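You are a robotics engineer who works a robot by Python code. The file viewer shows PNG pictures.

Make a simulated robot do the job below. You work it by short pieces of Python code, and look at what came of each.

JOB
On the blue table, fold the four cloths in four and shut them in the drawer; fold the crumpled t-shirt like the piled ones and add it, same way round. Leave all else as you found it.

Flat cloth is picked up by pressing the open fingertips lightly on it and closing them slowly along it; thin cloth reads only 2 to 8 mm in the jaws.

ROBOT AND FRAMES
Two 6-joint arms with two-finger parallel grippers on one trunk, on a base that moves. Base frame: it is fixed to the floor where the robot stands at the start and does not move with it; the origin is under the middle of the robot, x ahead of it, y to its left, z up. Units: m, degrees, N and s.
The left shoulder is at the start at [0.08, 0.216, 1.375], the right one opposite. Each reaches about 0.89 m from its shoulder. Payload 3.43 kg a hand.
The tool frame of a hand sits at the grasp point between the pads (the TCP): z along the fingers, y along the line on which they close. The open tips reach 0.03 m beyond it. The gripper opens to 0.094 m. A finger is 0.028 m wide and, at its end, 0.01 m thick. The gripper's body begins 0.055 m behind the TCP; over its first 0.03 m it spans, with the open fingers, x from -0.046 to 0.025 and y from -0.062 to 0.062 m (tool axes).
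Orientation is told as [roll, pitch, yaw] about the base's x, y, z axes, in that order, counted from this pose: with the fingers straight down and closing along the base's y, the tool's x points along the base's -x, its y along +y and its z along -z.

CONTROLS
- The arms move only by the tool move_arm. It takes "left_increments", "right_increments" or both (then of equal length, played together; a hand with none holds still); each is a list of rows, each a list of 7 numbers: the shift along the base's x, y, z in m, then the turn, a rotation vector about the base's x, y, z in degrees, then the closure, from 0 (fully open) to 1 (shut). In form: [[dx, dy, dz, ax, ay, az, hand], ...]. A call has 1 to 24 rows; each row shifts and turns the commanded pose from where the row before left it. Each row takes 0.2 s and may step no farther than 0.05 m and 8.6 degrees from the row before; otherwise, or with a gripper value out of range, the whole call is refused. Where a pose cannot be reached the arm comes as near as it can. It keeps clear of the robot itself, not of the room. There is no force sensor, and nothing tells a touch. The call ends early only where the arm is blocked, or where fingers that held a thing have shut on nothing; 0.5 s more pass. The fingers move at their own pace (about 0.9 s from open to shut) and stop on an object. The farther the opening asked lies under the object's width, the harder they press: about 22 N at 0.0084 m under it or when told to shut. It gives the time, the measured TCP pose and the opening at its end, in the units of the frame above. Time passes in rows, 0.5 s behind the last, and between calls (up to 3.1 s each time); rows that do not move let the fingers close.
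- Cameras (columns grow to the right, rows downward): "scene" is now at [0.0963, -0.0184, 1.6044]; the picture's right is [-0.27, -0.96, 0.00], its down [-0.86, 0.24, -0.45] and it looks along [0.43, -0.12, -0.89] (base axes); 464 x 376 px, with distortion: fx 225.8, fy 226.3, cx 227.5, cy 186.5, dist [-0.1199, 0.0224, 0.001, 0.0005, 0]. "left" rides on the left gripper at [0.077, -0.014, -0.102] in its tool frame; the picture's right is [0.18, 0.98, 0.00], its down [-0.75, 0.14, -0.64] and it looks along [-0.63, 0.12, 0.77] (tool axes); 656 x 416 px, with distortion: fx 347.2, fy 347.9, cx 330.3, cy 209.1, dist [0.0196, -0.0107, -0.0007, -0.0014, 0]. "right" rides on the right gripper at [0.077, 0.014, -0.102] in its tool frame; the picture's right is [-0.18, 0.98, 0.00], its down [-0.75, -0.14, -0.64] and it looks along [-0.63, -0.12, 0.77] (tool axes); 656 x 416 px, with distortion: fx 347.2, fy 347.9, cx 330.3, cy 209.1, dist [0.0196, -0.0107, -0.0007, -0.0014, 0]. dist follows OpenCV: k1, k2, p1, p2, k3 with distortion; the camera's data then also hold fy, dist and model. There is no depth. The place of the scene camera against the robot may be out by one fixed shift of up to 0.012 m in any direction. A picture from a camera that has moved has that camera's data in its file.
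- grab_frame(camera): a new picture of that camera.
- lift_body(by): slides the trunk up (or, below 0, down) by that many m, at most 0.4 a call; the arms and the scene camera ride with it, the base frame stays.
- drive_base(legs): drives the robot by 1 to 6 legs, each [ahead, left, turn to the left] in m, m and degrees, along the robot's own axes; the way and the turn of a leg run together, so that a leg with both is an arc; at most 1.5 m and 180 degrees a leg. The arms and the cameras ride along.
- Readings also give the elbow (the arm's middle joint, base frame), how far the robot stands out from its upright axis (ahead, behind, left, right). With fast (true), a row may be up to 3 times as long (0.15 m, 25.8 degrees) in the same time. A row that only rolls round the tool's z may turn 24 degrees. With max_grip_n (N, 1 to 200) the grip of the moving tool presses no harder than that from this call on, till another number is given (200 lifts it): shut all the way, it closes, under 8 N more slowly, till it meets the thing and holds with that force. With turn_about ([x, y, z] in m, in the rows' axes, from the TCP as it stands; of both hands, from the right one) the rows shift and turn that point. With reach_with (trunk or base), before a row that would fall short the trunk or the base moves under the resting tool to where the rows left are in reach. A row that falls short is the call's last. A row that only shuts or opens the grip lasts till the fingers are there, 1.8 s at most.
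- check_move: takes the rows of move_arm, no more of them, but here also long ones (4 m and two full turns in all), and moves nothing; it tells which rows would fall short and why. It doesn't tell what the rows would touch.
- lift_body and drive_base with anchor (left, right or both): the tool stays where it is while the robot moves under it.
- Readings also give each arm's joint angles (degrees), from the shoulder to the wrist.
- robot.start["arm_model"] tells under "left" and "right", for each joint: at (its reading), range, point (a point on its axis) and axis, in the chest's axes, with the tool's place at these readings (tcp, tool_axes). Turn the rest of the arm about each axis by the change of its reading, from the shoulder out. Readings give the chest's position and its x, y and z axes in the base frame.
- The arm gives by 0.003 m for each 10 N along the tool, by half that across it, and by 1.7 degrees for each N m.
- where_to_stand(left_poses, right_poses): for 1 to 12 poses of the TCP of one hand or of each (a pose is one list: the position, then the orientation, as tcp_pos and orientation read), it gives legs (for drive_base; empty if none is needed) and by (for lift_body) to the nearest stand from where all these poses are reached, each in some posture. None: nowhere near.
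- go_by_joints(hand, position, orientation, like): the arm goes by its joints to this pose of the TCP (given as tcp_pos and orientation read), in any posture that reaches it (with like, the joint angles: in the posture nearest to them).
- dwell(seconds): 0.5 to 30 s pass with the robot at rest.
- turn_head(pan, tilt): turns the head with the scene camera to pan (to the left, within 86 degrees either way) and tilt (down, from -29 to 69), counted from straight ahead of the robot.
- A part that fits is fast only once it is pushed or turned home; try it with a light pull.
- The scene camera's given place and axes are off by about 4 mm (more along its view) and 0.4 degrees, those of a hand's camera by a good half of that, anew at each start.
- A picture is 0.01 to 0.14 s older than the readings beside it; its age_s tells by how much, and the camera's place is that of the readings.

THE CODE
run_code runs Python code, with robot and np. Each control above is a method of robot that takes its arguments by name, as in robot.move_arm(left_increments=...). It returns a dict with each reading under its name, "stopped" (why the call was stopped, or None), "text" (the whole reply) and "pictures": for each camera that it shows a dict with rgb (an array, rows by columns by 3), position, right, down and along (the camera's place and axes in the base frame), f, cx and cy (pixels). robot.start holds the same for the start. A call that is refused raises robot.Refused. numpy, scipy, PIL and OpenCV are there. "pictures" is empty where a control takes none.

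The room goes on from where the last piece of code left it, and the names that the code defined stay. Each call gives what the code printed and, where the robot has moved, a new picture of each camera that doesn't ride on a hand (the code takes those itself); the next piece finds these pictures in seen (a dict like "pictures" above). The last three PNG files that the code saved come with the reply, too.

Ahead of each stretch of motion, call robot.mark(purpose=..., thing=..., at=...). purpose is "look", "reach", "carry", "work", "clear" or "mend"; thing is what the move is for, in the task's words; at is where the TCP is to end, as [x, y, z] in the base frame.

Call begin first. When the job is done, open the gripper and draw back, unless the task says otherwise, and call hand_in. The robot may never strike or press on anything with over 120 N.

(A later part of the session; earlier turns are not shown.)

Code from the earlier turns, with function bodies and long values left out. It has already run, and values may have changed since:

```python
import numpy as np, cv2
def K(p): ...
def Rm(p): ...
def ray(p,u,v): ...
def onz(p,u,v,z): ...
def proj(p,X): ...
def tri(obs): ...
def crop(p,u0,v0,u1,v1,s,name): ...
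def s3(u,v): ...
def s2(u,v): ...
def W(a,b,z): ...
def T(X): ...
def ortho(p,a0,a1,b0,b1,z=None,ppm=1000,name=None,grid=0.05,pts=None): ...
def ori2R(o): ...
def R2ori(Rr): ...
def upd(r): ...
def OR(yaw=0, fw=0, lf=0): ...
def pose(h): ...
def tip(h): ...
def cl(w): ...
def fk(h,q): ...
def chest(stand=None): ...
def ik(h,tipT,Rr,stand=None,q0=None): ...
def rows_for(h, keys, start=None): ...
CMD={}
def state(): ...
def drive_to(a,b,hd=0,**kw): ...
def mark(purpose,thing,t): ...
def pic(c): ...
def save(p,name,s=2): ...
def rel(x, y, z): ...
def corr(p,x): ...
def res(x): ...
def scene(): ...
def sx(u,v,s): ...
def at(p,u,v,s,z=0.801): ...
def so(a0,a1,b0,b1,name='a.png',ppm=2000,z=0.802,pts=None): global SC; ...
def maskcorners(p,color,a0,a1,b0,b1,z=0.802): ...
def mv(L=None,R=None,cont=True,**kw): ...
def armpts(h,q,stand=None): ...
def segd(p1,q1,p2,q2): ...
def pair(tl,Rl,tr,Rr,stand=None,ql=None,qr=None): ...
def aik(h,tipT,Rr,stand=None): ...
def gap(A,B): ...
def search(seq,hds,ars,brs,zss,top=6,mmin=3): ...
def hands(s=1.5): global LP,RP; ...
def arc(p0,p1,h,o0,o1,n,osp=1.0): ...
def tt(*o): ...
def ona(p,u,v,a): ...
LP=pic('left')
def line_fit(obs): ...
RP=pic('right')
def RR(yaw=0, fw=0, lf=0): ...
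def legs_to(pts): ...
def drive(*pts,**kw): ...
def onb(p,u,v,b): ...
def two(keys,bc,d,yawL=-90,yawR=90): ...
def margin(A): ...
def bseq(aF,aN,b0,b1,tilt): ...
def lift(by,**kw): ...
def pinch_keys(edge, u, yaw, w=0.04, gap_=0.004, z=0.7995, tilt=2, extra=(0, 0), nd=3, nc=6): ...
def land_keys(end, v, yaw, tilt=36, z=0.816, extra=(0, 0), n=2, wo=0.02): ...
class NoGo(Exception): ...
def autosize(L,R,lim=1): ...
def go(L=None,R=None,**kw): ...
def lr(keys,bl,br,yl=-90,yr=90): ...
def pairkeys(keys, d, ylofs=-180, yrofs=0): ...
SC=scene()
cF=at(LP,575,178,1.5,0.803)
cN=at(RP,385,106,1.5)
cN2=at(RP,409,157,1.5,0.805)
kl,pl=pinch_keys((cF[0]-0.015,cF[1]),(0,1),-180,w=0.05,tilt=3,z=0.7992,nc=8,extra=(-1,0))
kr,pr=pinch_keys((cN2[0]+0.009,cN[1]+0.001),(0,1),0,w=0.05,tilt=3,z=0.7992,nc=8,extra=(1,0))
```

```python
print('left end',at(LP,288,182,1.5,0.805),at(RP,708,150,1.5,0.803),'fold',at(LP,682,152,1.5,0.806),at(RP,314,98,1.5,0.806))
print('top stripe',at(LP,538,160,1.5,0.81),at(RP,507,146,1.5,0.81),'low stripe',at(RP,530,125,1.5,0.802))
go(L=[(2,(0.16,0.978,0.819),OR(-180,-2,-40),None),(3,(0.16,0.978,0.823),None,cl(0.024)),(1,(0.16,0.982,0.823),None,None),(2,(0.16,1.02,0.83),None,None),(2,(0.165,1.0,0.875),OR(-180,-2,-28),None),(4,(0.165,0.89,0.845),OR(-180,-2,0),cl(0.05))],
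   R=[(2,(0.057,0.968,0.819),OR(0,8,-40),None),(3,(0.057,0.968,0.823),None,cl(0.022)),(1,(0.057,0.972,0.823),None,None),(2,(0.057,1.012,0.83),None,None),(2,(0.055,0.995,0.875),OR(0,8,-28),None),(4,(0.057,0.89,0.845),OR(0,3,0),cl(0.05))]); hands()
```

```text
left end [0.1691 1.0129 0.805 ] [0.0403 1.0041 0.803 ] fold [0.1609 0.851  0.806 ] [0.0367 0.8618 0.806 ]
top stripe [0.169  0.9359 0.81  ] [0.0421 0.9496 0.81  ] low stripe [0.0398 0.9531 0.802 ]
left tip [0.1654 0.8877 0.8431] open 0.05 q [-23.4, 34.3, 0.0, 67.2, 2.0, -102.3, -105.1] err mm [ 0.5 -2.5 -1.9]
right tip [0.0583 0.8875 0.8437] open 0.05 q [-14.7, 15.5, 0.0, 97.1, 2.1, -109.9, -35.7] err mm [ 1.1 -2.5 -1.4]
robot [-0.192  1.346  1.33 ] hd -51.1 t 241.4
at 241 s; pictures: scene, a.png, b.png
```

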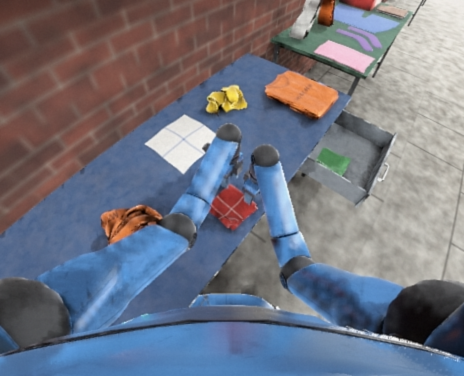

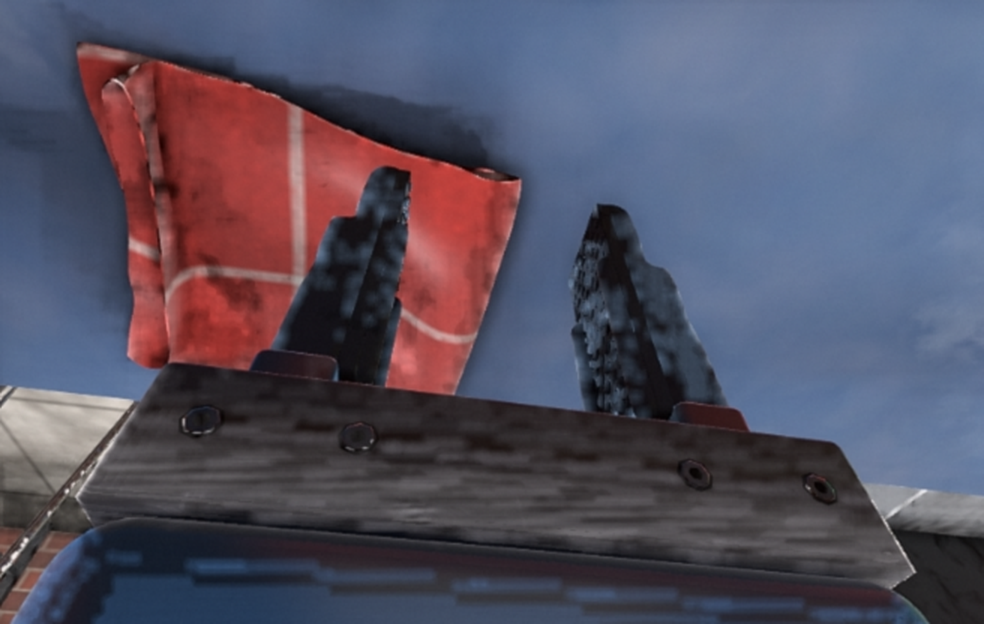

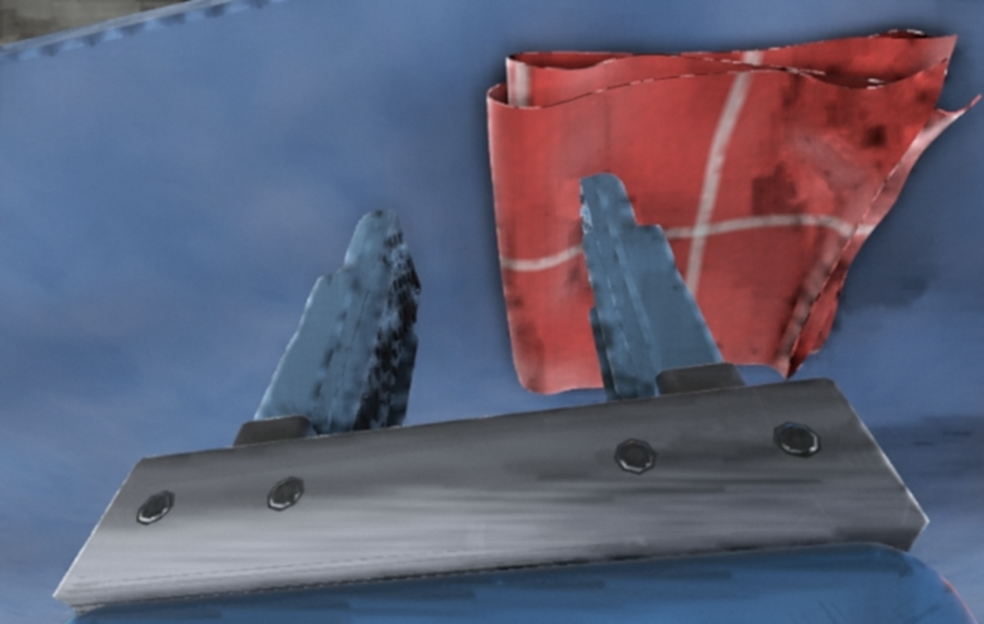

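```python
cF=at(LP,521,180,1.5,0.808);cN=at(RP,486,98,1.5,0.808);cN2=at(RP,505,60,1.5,0.806);print(cF,cN,cN2,at(LP,78,43,1.5,0.806),at(RP,955,37,1.5,0.806))
kl,pl=pinch_keys((cF[0]-0.014,cF[1]),(0,1),-180,w=0.05,gap_=0.005,tilt=4,z=0.8008,nc=8,extra=(-1,0),nd=4); kr,pr=pinch_keys((cN[0]+0.011,cN[1]),(0,1),0,w=0.05,gap_=0.005,tilt=4,z=0.8008,nc=8,extra=(1,0),nd=4)
d=np.hypot(*(pl-pr));print(pl,pr,d)
go(L=kl,R=kr)
mark('carry','red cloth',(-0.16,0.24,0.67))
go(L=[(2,(pl[0],pl[1]+0.005,0.85),OR(-180,-1,-5),None)],R=[(2,(pr[0],pr[1]+0.005,0.85),OR(0,4,-5),None)]); hands()
```

```text
[0.1639 0.8796 0.808 ] [0.0351 0.8897 0.808 ] [0.026  0.8974 0.806 ] [0.1806 1.0158 0.806 ] [0.0449 1.028  0.806 ]
[0.1499 0.9206] [0.0461 0.9307] 0.10429022005921741
left tip [0.1493 0.9176 0.8021] open 0.0056 q [-25.0, 30.1, 0.0, 66.8, 0.2, -100.9, -103.9] err mm [-0.5 -2.9 -0.7]
right tip [0.0481 0.928  0.8021] open 0.0073 q [-17.2, 11.7, 0.0, 94.7, 4.1, -107.5, -32.7] err mm [ 1.9 -2.7 -0.7]
robot [-0.192  1.347  1.33 ] hd -51.1 t 244.9
left tip [0.1499 0.9235 0.8479] open 0.0053 q [-23.8, 24.1, 0.0, 84.8, 2.5, -104.6, -104.5] err mm [ 0.2 -2.2 -2.1]
right tip [0.0468 0.9337 0.8487] open 0.007 q [-21.2, 8.3, 0.0, 107.6, -2.4, -109.7, -31.0] err mm [ 0.5 -2.  -1.3]
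robot [-0.192  1.347  1.33 ] hd -51.1 t 245.8
at 246 s; pictures: scene, a.png, b.png
```

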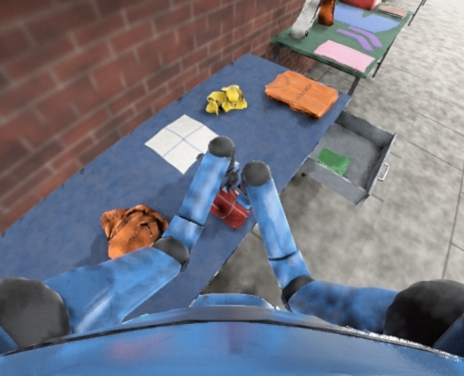

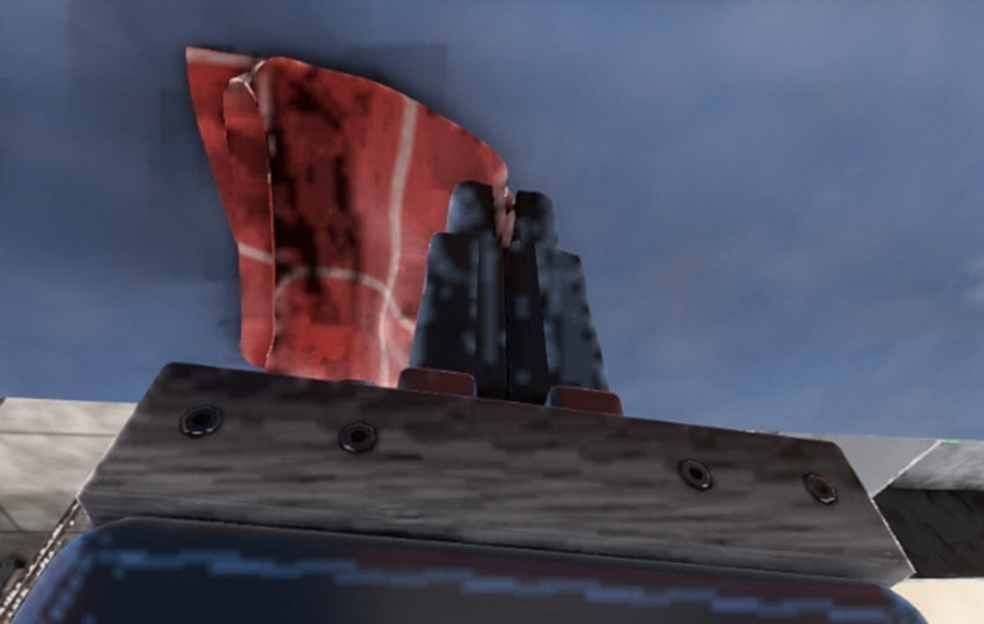

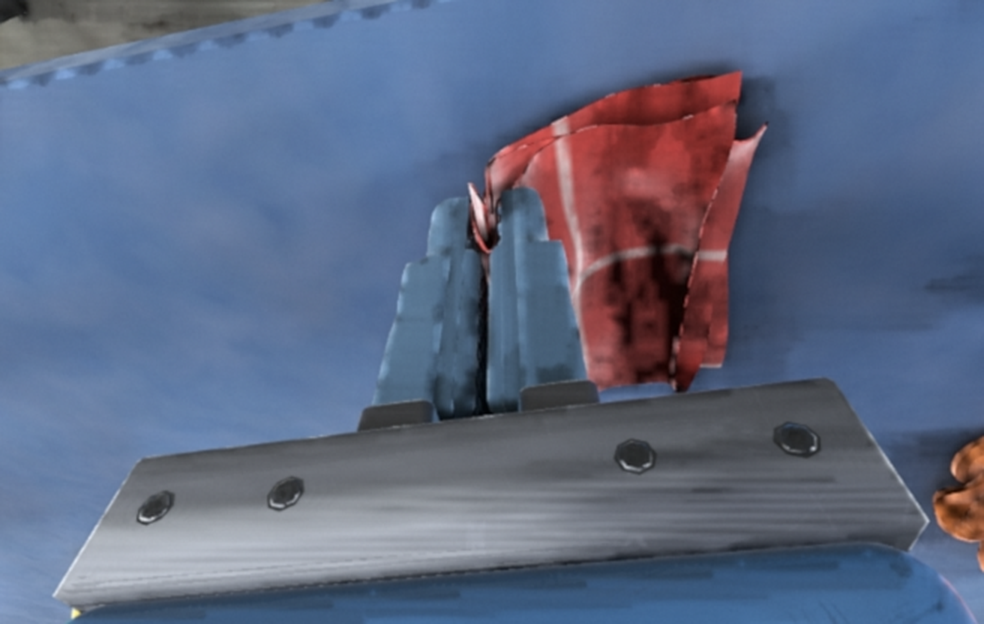

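```python
go(L=[(2,(0.152,0.925,0.91),OR(-176,8,-14),None),(5,rel(0.48,d/2,0.95),RR(-90,30),None)],R=[(2,(0.05,0.925,0.91),OR(4,12,-14),None),(5,rel(0.48,-d/2,0.95),RR(90,30),None)])
drive((-0.57,0.90,-15),(-0.57,0.21,0))
hands(1)
```

```text
left tip [0.15   1.0043 0.9487] open 0.0038 q [-30.1, 4.4, 0.0, 126.7, -14.9, -104.3, -66.9] err mm [-0.  -2.  -1.3]
right tip [0.0696 0.9388 0.9497] open 0.0066 q [-29.9, 4.4, 0.0, 126.9, -15.0, -104.3, -67.1] err mm [ 0.7 -1.9 -0.3]
robot [-0.192  1.347  1.33 ] hd -51.1 t 248.4
left tip [-0.0701  0.2746  0.9486] open 0.0035 q [-30.1, 4.4, 0.0, 126.7, -14.9, -104.3, -67.0] 
right tip [-0.0692  0.1705  0.9495] open 0.0066 q [-29.9, 4.3, 0.0, 127.0, -15.0, -104.3, -67.1] 
robot [-0.551  0.22   1.33 ] hd 0.5 t 256.1
at 257 s; pictures: scene, a.png, b.png
```

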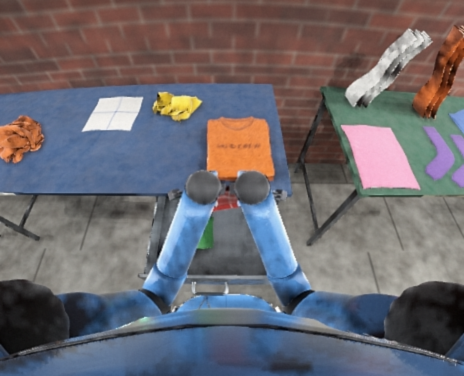

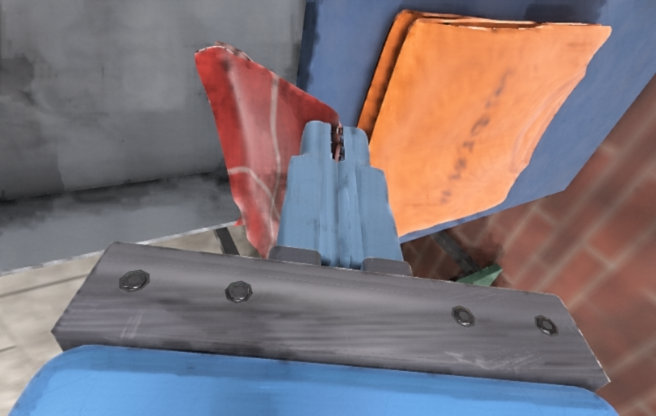

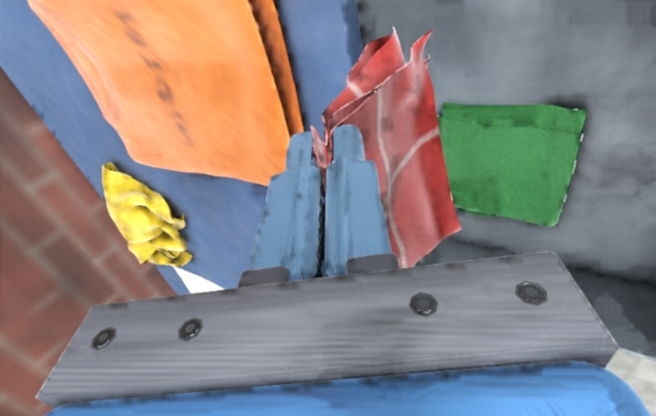

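```python
def lay_in(bc,d,zf=0.65,a_end=-0.162):
    dz=zf-0.65
    go(**two([(3,-0.035,0.84,30,None),(2,-0.016,0.78+dz,33,None),(1,-0.02,0.762+dz,32,None),(2,-0.07,0.738+dz,28,None),(2,-0.115,0.704+dz,25,None),(3,a_end,0.668+dz,22,None)],bc,d),quiet=True)
    mark('clear','cloth',(-0.17,bc+0.11,0.87))
    k=two([(3,a_end-0.002,0.668+dz,20,cl(0.02)),(1,a_end-0.006,0.668+dz,18,None),(2,a_end-0.036,0.677+dz,6,None),(2,-0.19,0.75,4,None)],bc,d)
    k['L']+=[(3,(-0.15,bc+0.11,0.875),OR(-90,12),None)];k['R']+=[(3,(-0.15,bc-0.11,0.875),OR(90,12),None)]
    go(**k)
lay_in(0.195,d); hands(); so(-0.3,0.05,0.05,0.5,'c.png',z=0.655)
```

```text
left tip [-0.1499  0.3035  0.8748] open 0.0199 q [-26.0, -3.3, 0.0, 125.8, -5.4, -111.8, -67.1] err mm [ 0.2 -1.5 -0.1]
right tip [-0.1499  0.083   0.875 ] open 0.0199 q [-15.9, -6.8, 0.0, 129.4, -3.5, -111.0, -75.0] err mm [ 0.1 -2.1  0.1]
robot [-0.55   0.218  1.33 ] hd 0.5 t 262.4
at 262 s; pictures: scene, a.png, b.png, c.png
```

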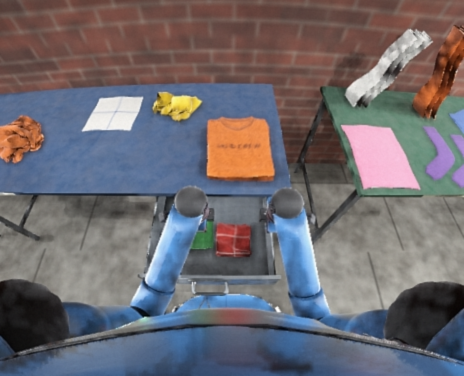

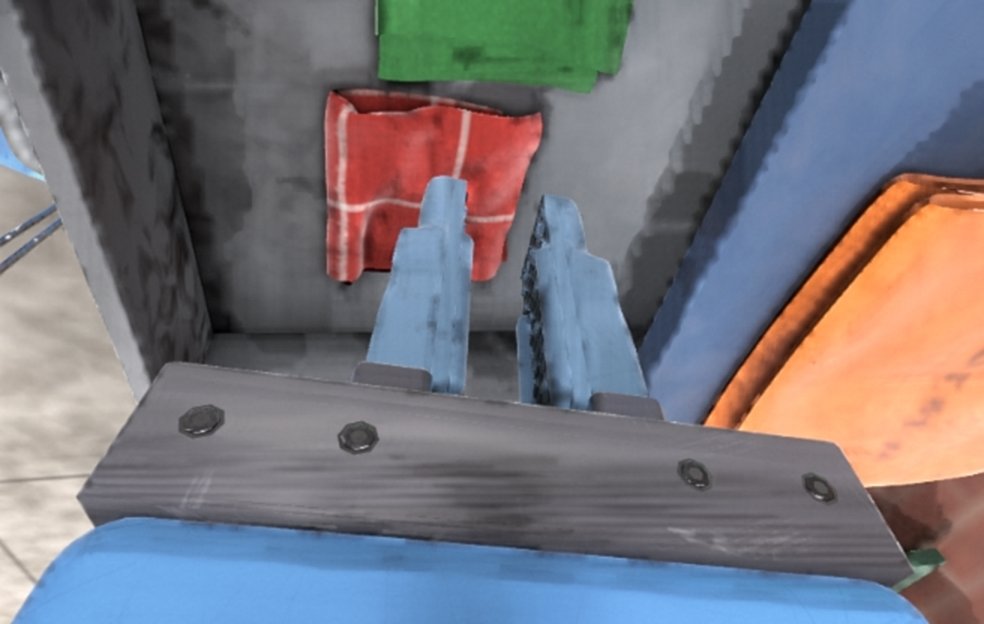

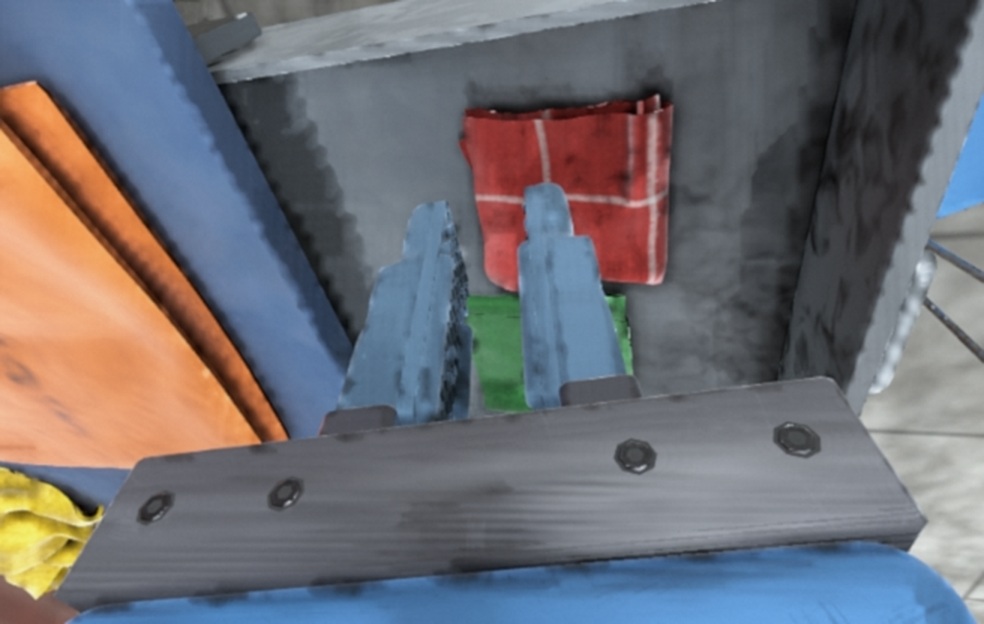

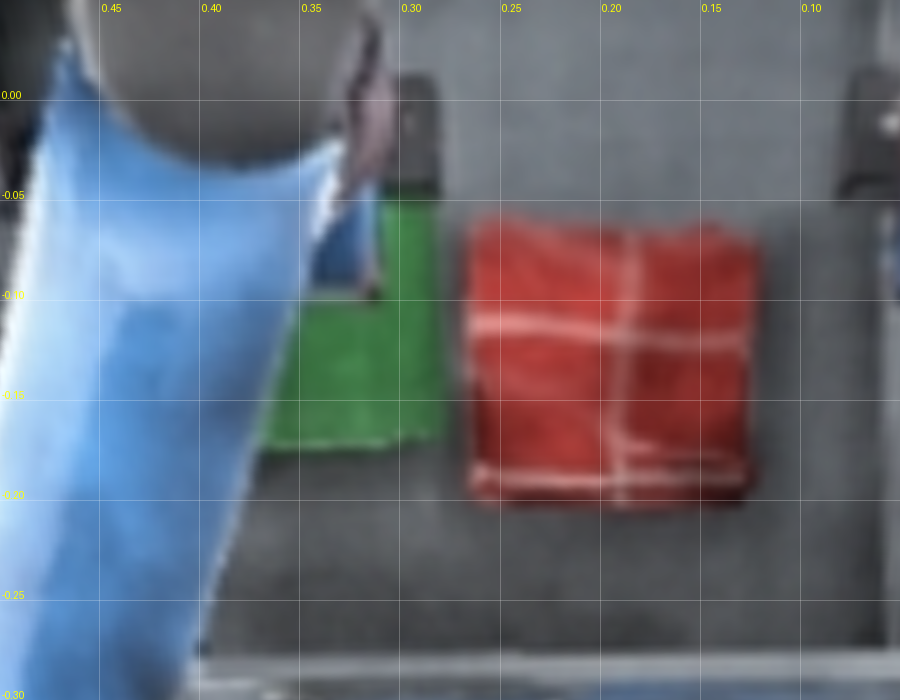

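```python
mark('reach','white cloth',(0.37,0.94,0.80))
lift(0.05)
drive((-0.56,0.78,0),(-0.25,0.83,0))
go(L=[(6,(0.368,0.942,0.828),OR(-90,2),cl(0.036))],R=[(6,(0.368,0.716,0.828),OR(90,2),cl(0.036))]); hands()
```

```text
left tip [-0.1493  0.3037  0.9241] open 0.0199 q [-26.0, -3.2, 0.0, 125.6, -5.6, -111.7, -67.0] 
right tip [-0.1497  0.084   0.9243] open 0.0199 q [-16.2, -6.7, 0.0, 129.2, -3.7, -111.0, -74.8] 
robot [-0.55   0.218  1.379] hd 0.5 t 263.6
left tip [0.1566 0.904  0.9243] open 0.0199 q [-26.1, -3.2, 0.0, 125.7, -5.6, -111.8, -67.0] 
right tip [0.1522 0.6842 0.9245] open 0.0199 q [-16.2, -6.7, 0.0, 129.3, -3.7, -111.0, -74.9] 
robot [-0.246  0.826  1.379] hd -0.7 t 270.3
left tip [0.3676 0.9425 0.828 ] open 0.0367 q [-10.0, 30.0, 0.0, 62.9, -0.4, -90.9, -79.5] err mm [-0.4  0.5  0. ]
right tip [0.3676 0.7161 0.828 ] open 0.0364 q [-12.1, 31.3, 0.0, 60.8, -0.6, -90.1, -78.8] err mm [-0.4  0.2  0. ]
robot [-0.246  0.826  1.379] hd -0.7 t 272.7
at 273 s; pictures: scene, a.png, b.png
```

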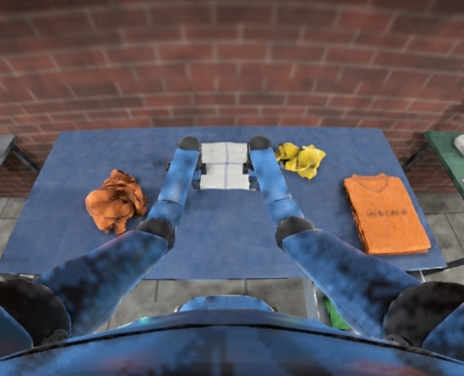

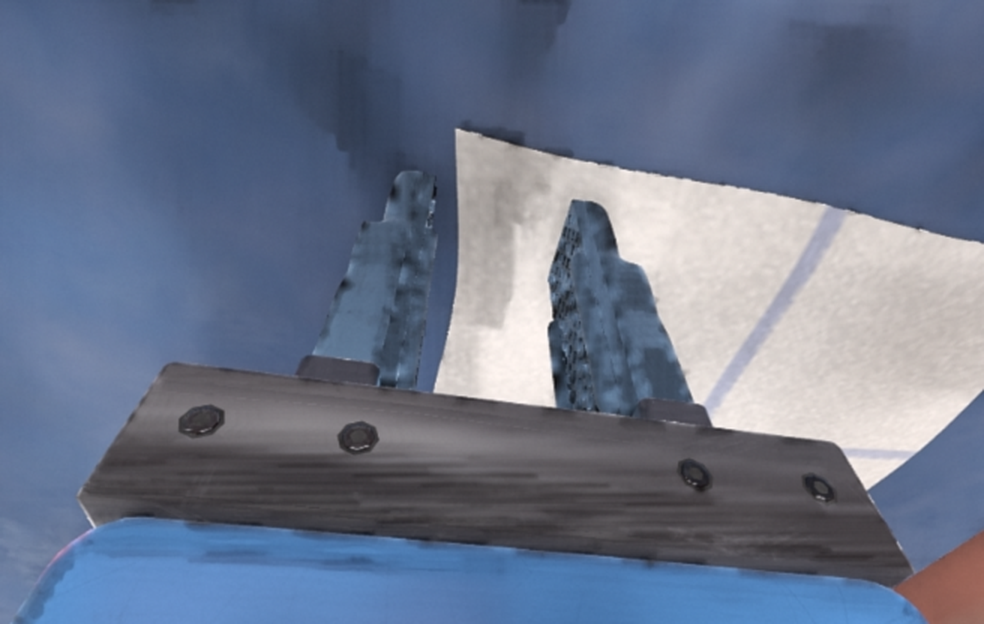

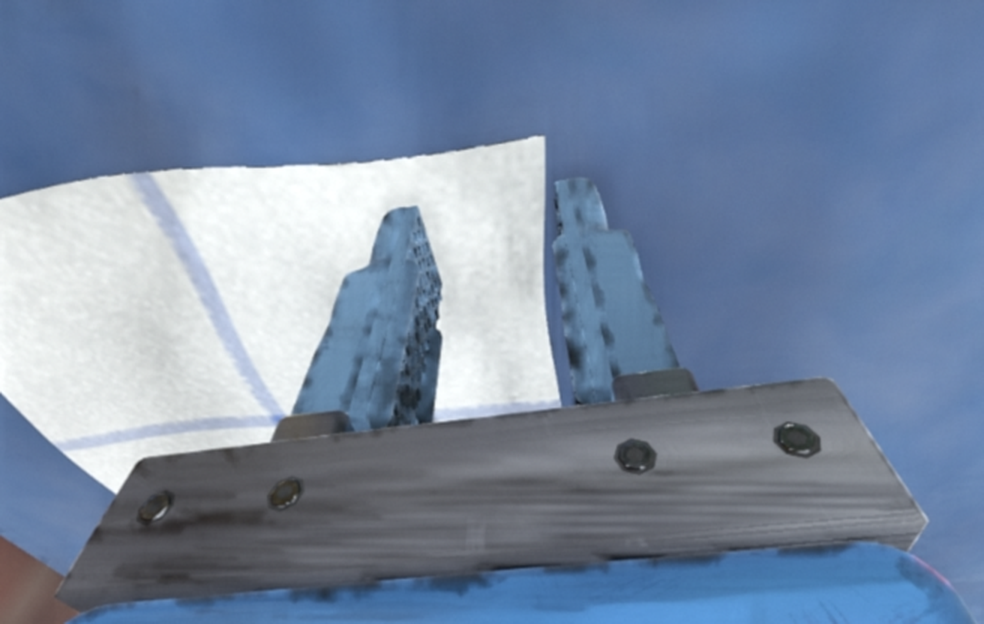

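```python
cL=at(LP,455,128,1.5);cR=at(RP,545,136,1.5);print(cL,cR)
kl,pl=pinch_keys((cL[0]+0.001,cL[1]-0.016),(1,0),-90,w=0.036,tilt=1.5); kr,pr=pinch_keys((cR[0]+0.001,cR[1]+0.016),(1,0),90,w=0.036,tilt=1.5)
go(L=kl,R=kr)
mark('work','white cloth',(0.175,0.94,0.82))
go(**lr([(1,0.372,0.815,4,None),(6,0.15,0.83,14,None)],pl[1],pr[1]))
drive((-0.42,0.826,0))
hands(1); so(-0.08,0.3,0.65,1.02,'c.png')
```

```text
[0.3525 0.9595 0.801 ] [0.3509 0.7033 0.801 ]
left tip [0.3813 0.9441 0.8018] open 0.0021 q [-9.5, 34.5, 0.0, 50.6, -0.2, -83.8, -80.0] err mm [-0.   0.6  0.3]
right tip [0.3793 0.7197 0.802 ] open 0.0 q [-12.2, 35.4, 0.0, 49.0, -0.5, -82.8, -78.7] err mm [-0.6  0.5  0.5]
robot [-0.246  0.826  1.379] hd -0.7 t 275.6
left tip [0.1511 0.9441 0.8307] open 0.0021 q [-20.1, -12.3, 0.0, 116.5, -5.1, -91.2, -69.9] err mm [1.2 0.5 0.7]
right tip [0.1501 0.7199 0.8303] open 0.0 q [-23.7, -11.1, 0.0, 115.3, -5.7, -91.3, -67.8] err mm [0.  0.7 0.3]
robot [-0.245  0.826  1.379] hd -0.7 t 277.6
left tip [-0.0223  0.9509  0.8312] open 0.0021 q [-20.2, -12.3, 0.0, 116.4, -5.1, -91.1, -69.9] 
right tip [-0.0204  0.7265  0.8313] open 0.0 q [-23.6, -11.0, 0.0, 115.3, -5.7, -91.4, -67.8] 
robot [-0.418  0.829  1.379] hd -0.1 t 279.7
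at 280 s; pictures: scene, a.png, b.png, c.png
```

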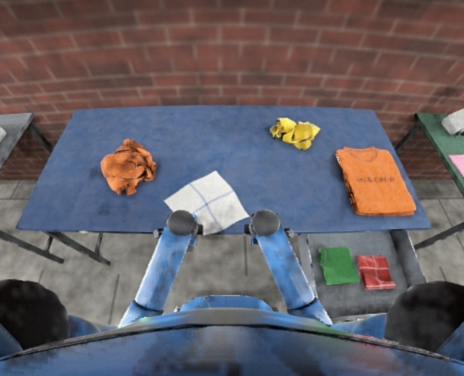

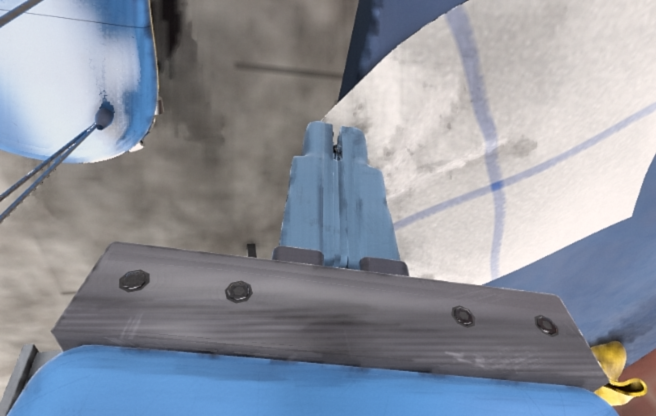

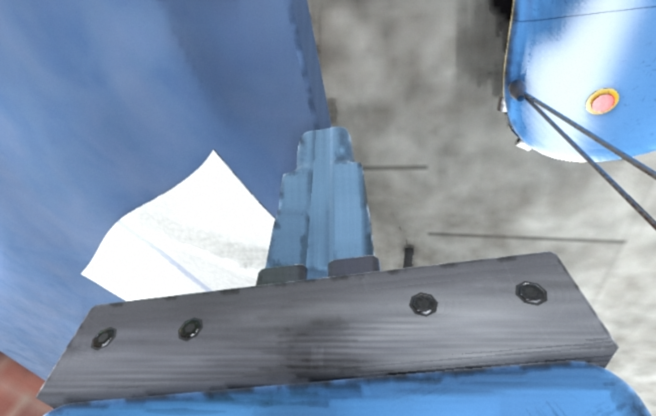

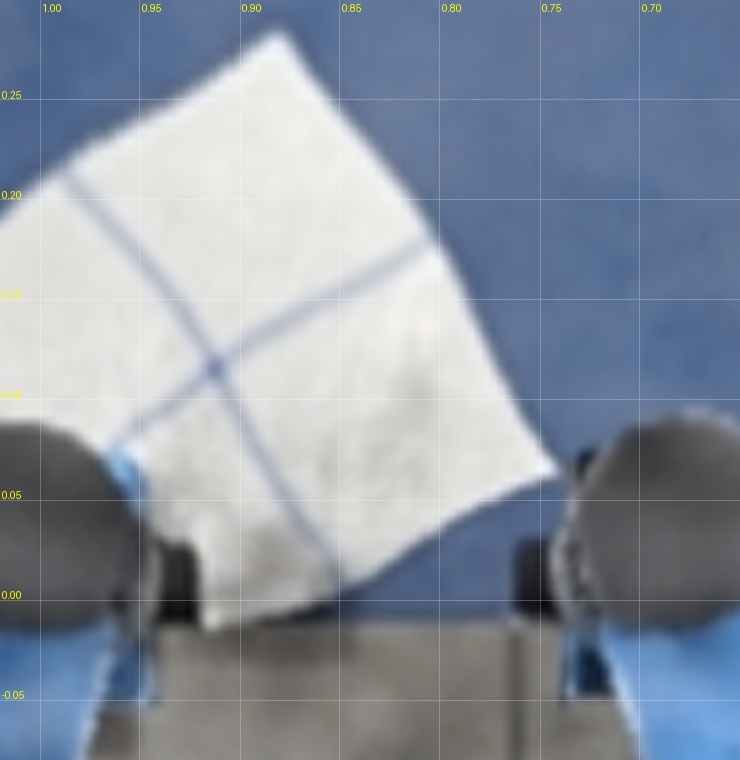

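```python
mark('mend','white cloth',(0.07,0.765,0.80))
print(at(RP,213,151,1))
go(R=[(3,(0.03,0.74,0.84),OR(102,6),cl(0.04)),(2,(0.07,0.765,0.826),OR(116,0),None)])
RP=pic('right');save(RP,'a.png',1.5)
```

```text
[0.066  0.7434 0.801 ]
left tip [-0.0205  0.9509  0.8305] open 0.0021 q [-20.2, -12.3, 0.0, 116.4, -5.1, -91.1, -69.9] 
right tip [0.0726 0.7649 0.8242] open 0.0399 q [-20.4, 13.1, 0.0, 88.0, -0.1, -101.4, -95.6] err mm [ 2.7  0.  -1.8]
robot [-0.416  0.829  1.379] hd -0.1 t 282.1
at 282 s; pictures: scene, a.png
```

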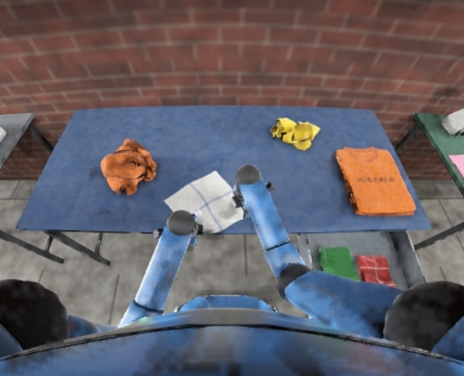

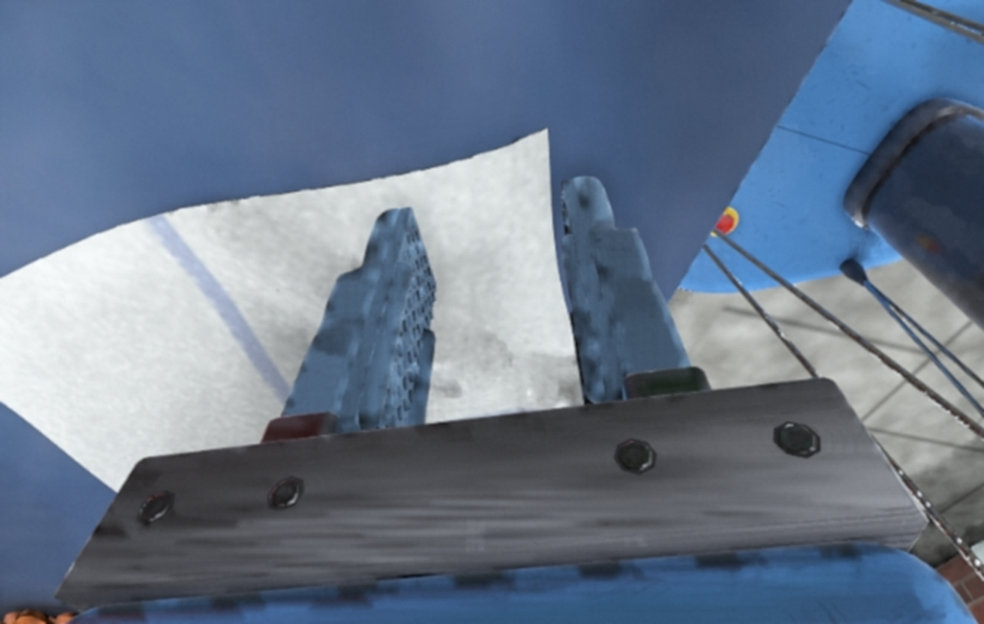

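```python
def rebase(*hs):
    for h in hs or('left','right'): CMD.pop(h,None)
cR=at(RP,548,128,1.5);print(cR)
u=np.array([np.cos(np.radians(25)),np.sin(np.radians(25))]);t=np.array([-u[1],u[0]])
rebase()
kr,pr=pinch_keys(cR[:2]+0.016*t,u,115,w=0.042,gap_=0.003,tilt=0,z=0.799,nc=7)
go(R=kr); RP=pic('right');save(RP,'a.png',1)
```

```text
[0.063  0.7419 0.801 ]
left tip [-0.0206  0.9508  0.8306] open 0.0021 q [-20.2, -12.3, 0.0, 116.4, -5.1, -91.2, -69.9] 
right tip [0.0875 0.7711 0.8013] open 0.0021 q [-20.4, 15.3, 0.0, 80.8, 0.2, -95.9, -94.4] err mm [-0.5 -0.2  0.3]
robot [-0.416  0.829  1.379] hd -0.1 t 285.4
at 285 s; pictures: scene, a.png
```

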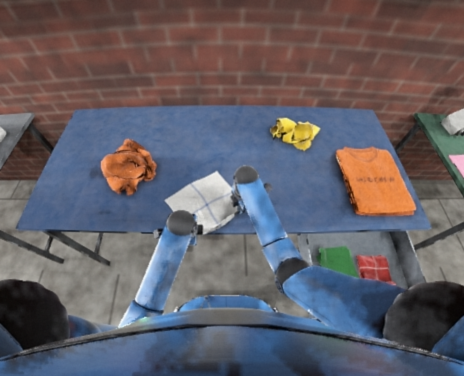

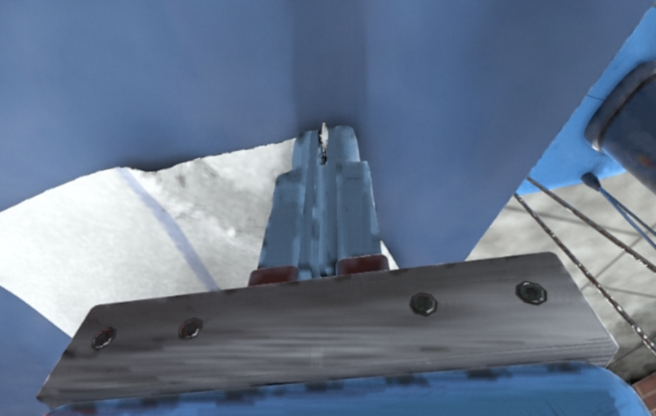

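```python
mark('work','white cloth',(0.175,0.94,0.82))
go(L=[(5,(-0.025,0.948,0.828),OR(-90,12),None)],R=[(1,(0.08,0.768,0.815),OR(112,3),None),(2,(0.03,0.737,0.826),OR(101,8),None),(2,(-0.025,0.726,0.828),OR(90,12),None)])
so(-0.08,0.3,0.65,1.08,'c.png'); print(maskcorners(SC,'white',0.05,0.33,0.6,1.12))
```

```text
left tip [-0.0255  0.9476  0.8277] open 0.0021 q [-20.5, -11.9, 0.0, 115.9, -4.5, -92.5, -70.0] err mm [-0.6 -0.5 -0.3]
right tip [-0.0249  0.7253  0.8291] open 0.0021 q [-23.3, -11.1, 0.0, 115.3, -4.9, -92.8, -67.3] err mm [-0.1 -0.7  1.1]
robot [-0.416  0.828  1.379] hd -0.1 t 287.0
{'nl': array([0.051, 0.946]), 'nr': array([0.05 , 0.731]), 'fl': array([0.18 , 0.979]), 'fr': array([0.198, 0.722]), 'area': 0.036152}
at 287 s; pictures: scene, c.png
```

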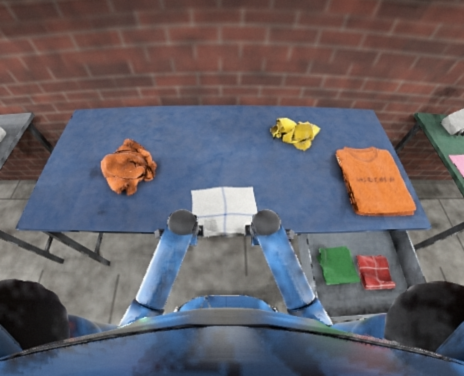

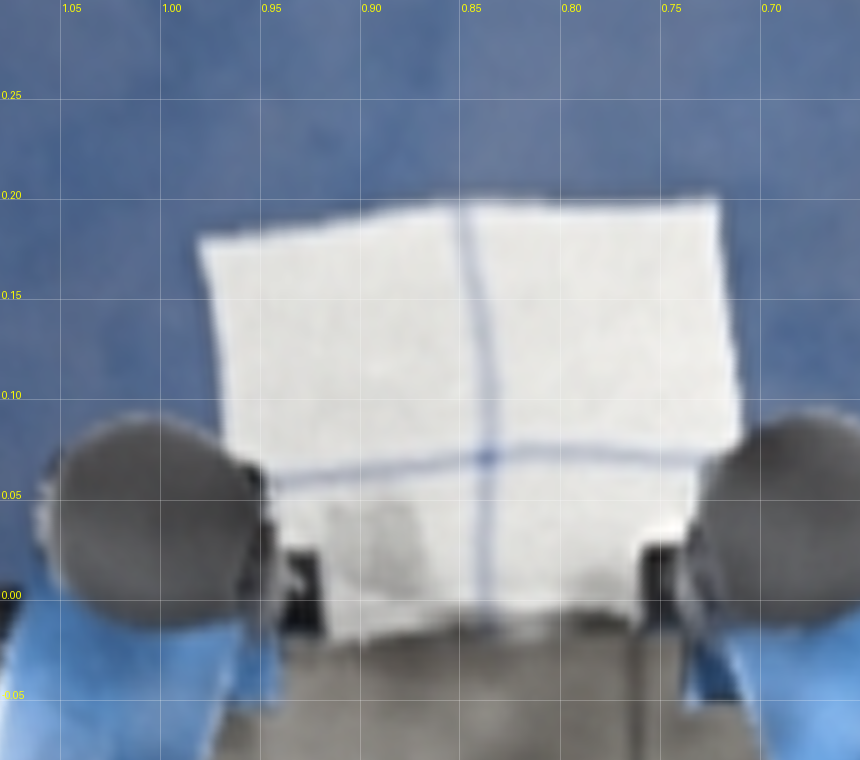

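```python
go(L=arc((-0.025,0.948,0.828),(0.135,0.959,0.824),0.045,(-90,12,0),(-87,-17,0),9,osp=1.6),R=arc((-0.025,0.726,0.828),(0.152,0.737,0.824),0.045,(90,12,0),(93,-17,0),9,osp=1.6)); hands()
```

```text
left tip [0.1355 0.9593 0.823 ] open 0.0021 q [-9.1, 33.4, 0.0, 54.5, 2.5, -104.8, -77.6] err mm [ 0.5  0.2 -1. ]
right tip [0.1532 0.7369 0.8246] open 0.0021 q [-12.5, 39.2, 0.0, 44.5, 3.6, -100.1, -80.1] err mm [ 1.1 -0.1  0.6]
robot [-0.414  0.829  1.379] hd -0.1 t 289.3
at 289 s; pictures: scene, a.png, b.png
```

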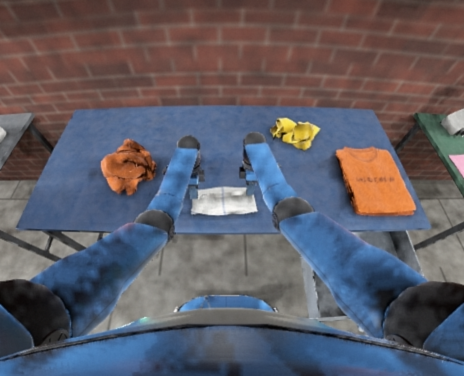

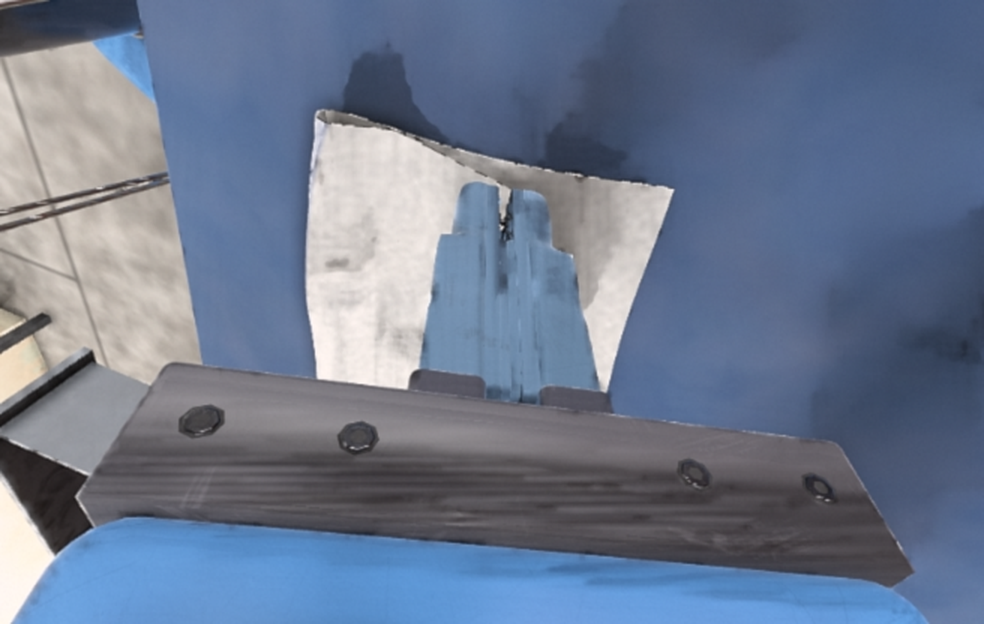

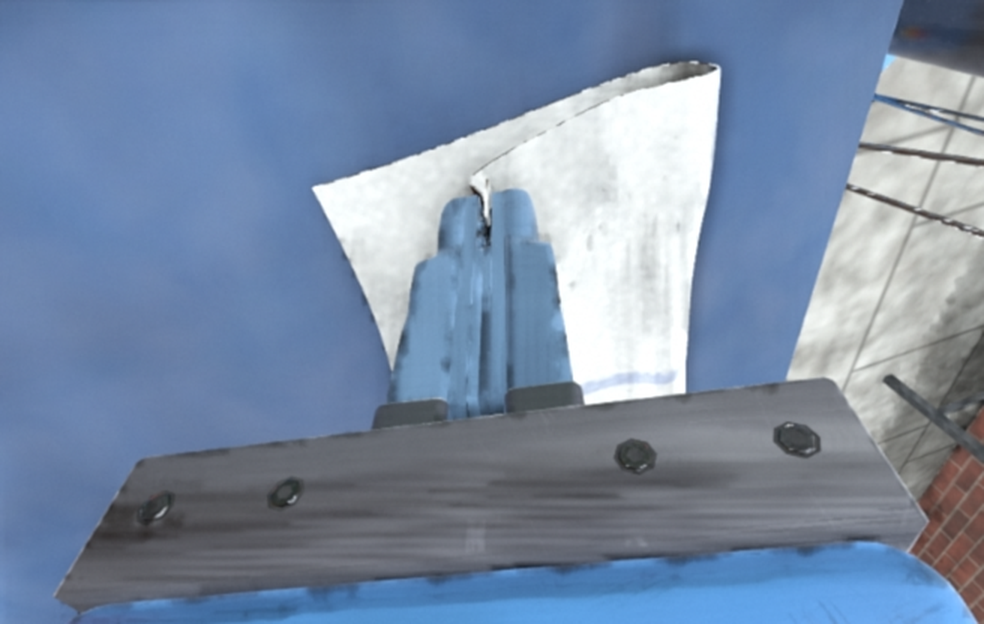

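```python
print(at(LP,675,189,1.5),at(LP,315,118,1.5,0.804),at(RP,312,187,1.5),at(RP,720,68,1.5,0.804))
go(L=[(2,(0.149,0.960,0.812),OR(-87,-18),None),(3,(0.150,0.960,0.813),None,cl(0.018)),(1,(0.156,0.960,0.813),None,None),(3,(0.195,0.961,0.818),OR(-87,-8),None),(3,(0.17,0.99,0.885),OR(-90,10),cl(0.04))],
   R=[(2,(0.170,0.737,0.812),OR(93,-17),None),(3,(0.171,0.737,0.813),None,cl(0.018)),(1,(0.177,0.737,0.813),None,None),(3,(0.215,0.738,0.818),OR(93,-7),None),(3,(0.13,0.70,0.885),OR(80,10),cl(0.04))])
hands(1); so(-0.0,0.26,0.67,1.03,'c.png',ppm=2500)
```

```text
[0.1785 0.9789 0.801 ] [0.0638 0.9624 0.804 ] [0.1991 0.7225 0.801 ] [0.067  0.7164 0.804 ]
left tip [0.1693 0.9892 0.885 ] open 0.0403 q [-6.7, 19.4, 0.0, 89.4, -1.1, -98.8, -83.6] err mm [-0.7 -0.7 -0. ]
right tip [0.1286 0.6994 0.8858] open 0.0403 q [-11.6, 13.9, 0.0, 97.5, -2.2, -101.5, -69.2] err mm [-1.4 -0.4  0.8]
robot [-0.416  0.828  1.379] hd -0.1 t 293.8
at 294 s; pictures: scene, a.png, b.png, c.png
```

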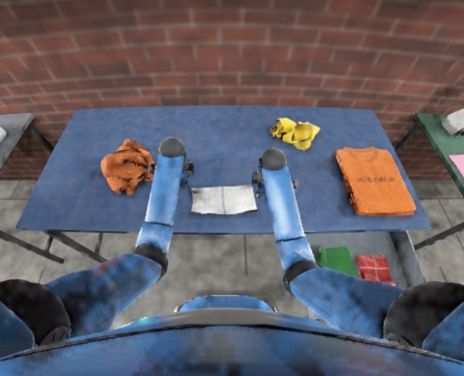

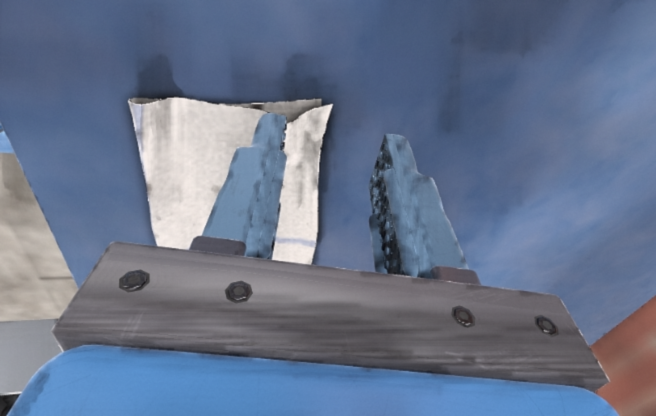

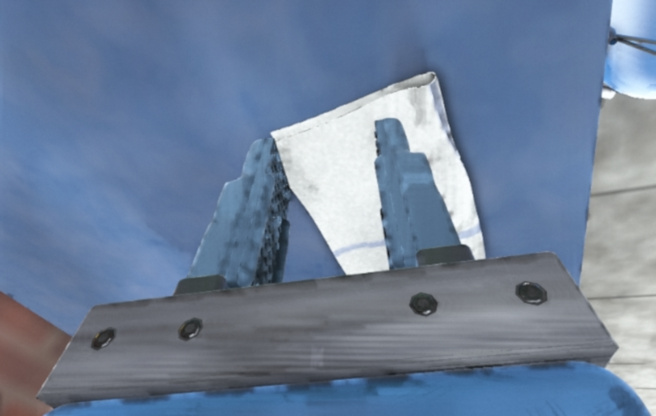

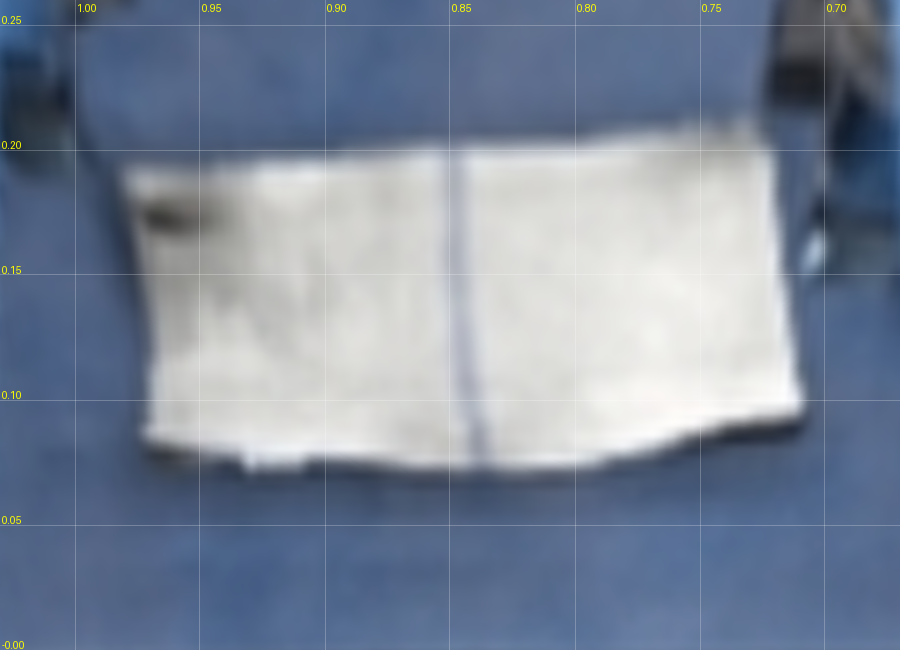

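```python
mark('reach','white cloth',(0.19,0.74,0.80))
drive((-0.195,1.18,-50))
go(L=[(6,(0.195,0.742,0.835),OR(-177,-1,1),cl(0.05))],R=[(6,(0.099,0.732,0.835),OR(3,2,2),cl(0.05))]); hands()
```

```text
left tip [0.3051 0.8312 0.8843] open 0.0403 q [-6.7, 19.4, 0.0, 89.3, -1.1, -98.9, -83.6] 
right tip [0.0571 0.6761 0.8857] open 0.0403 q [-11.6, 13.9, 0.0, 97.5, -2.2, -101.5, -69.2] 
robot [-0.193  1.176  1.379] hd -49.7 t 296.3
left tip [0.1941 0.7402 0.8352] open 0.05 q [-21.0, 32.8, 0.0, 59.5, 0.7, -93.4, -106.2] err mm [-0.8 -1.7  0.2]
right tip [0.0981 0.7309 0.8343] open 0.0511 q [-17.7, 19.1, 0.0, 81.1, 2.7, -99.6, -34.8] err mm [-0.8 -1.1 -0.7]
robot [-0.196  1.175  1.379] hd -49.7 t 299.2
at 299 s; pictures: scene, a.png, b.png
```

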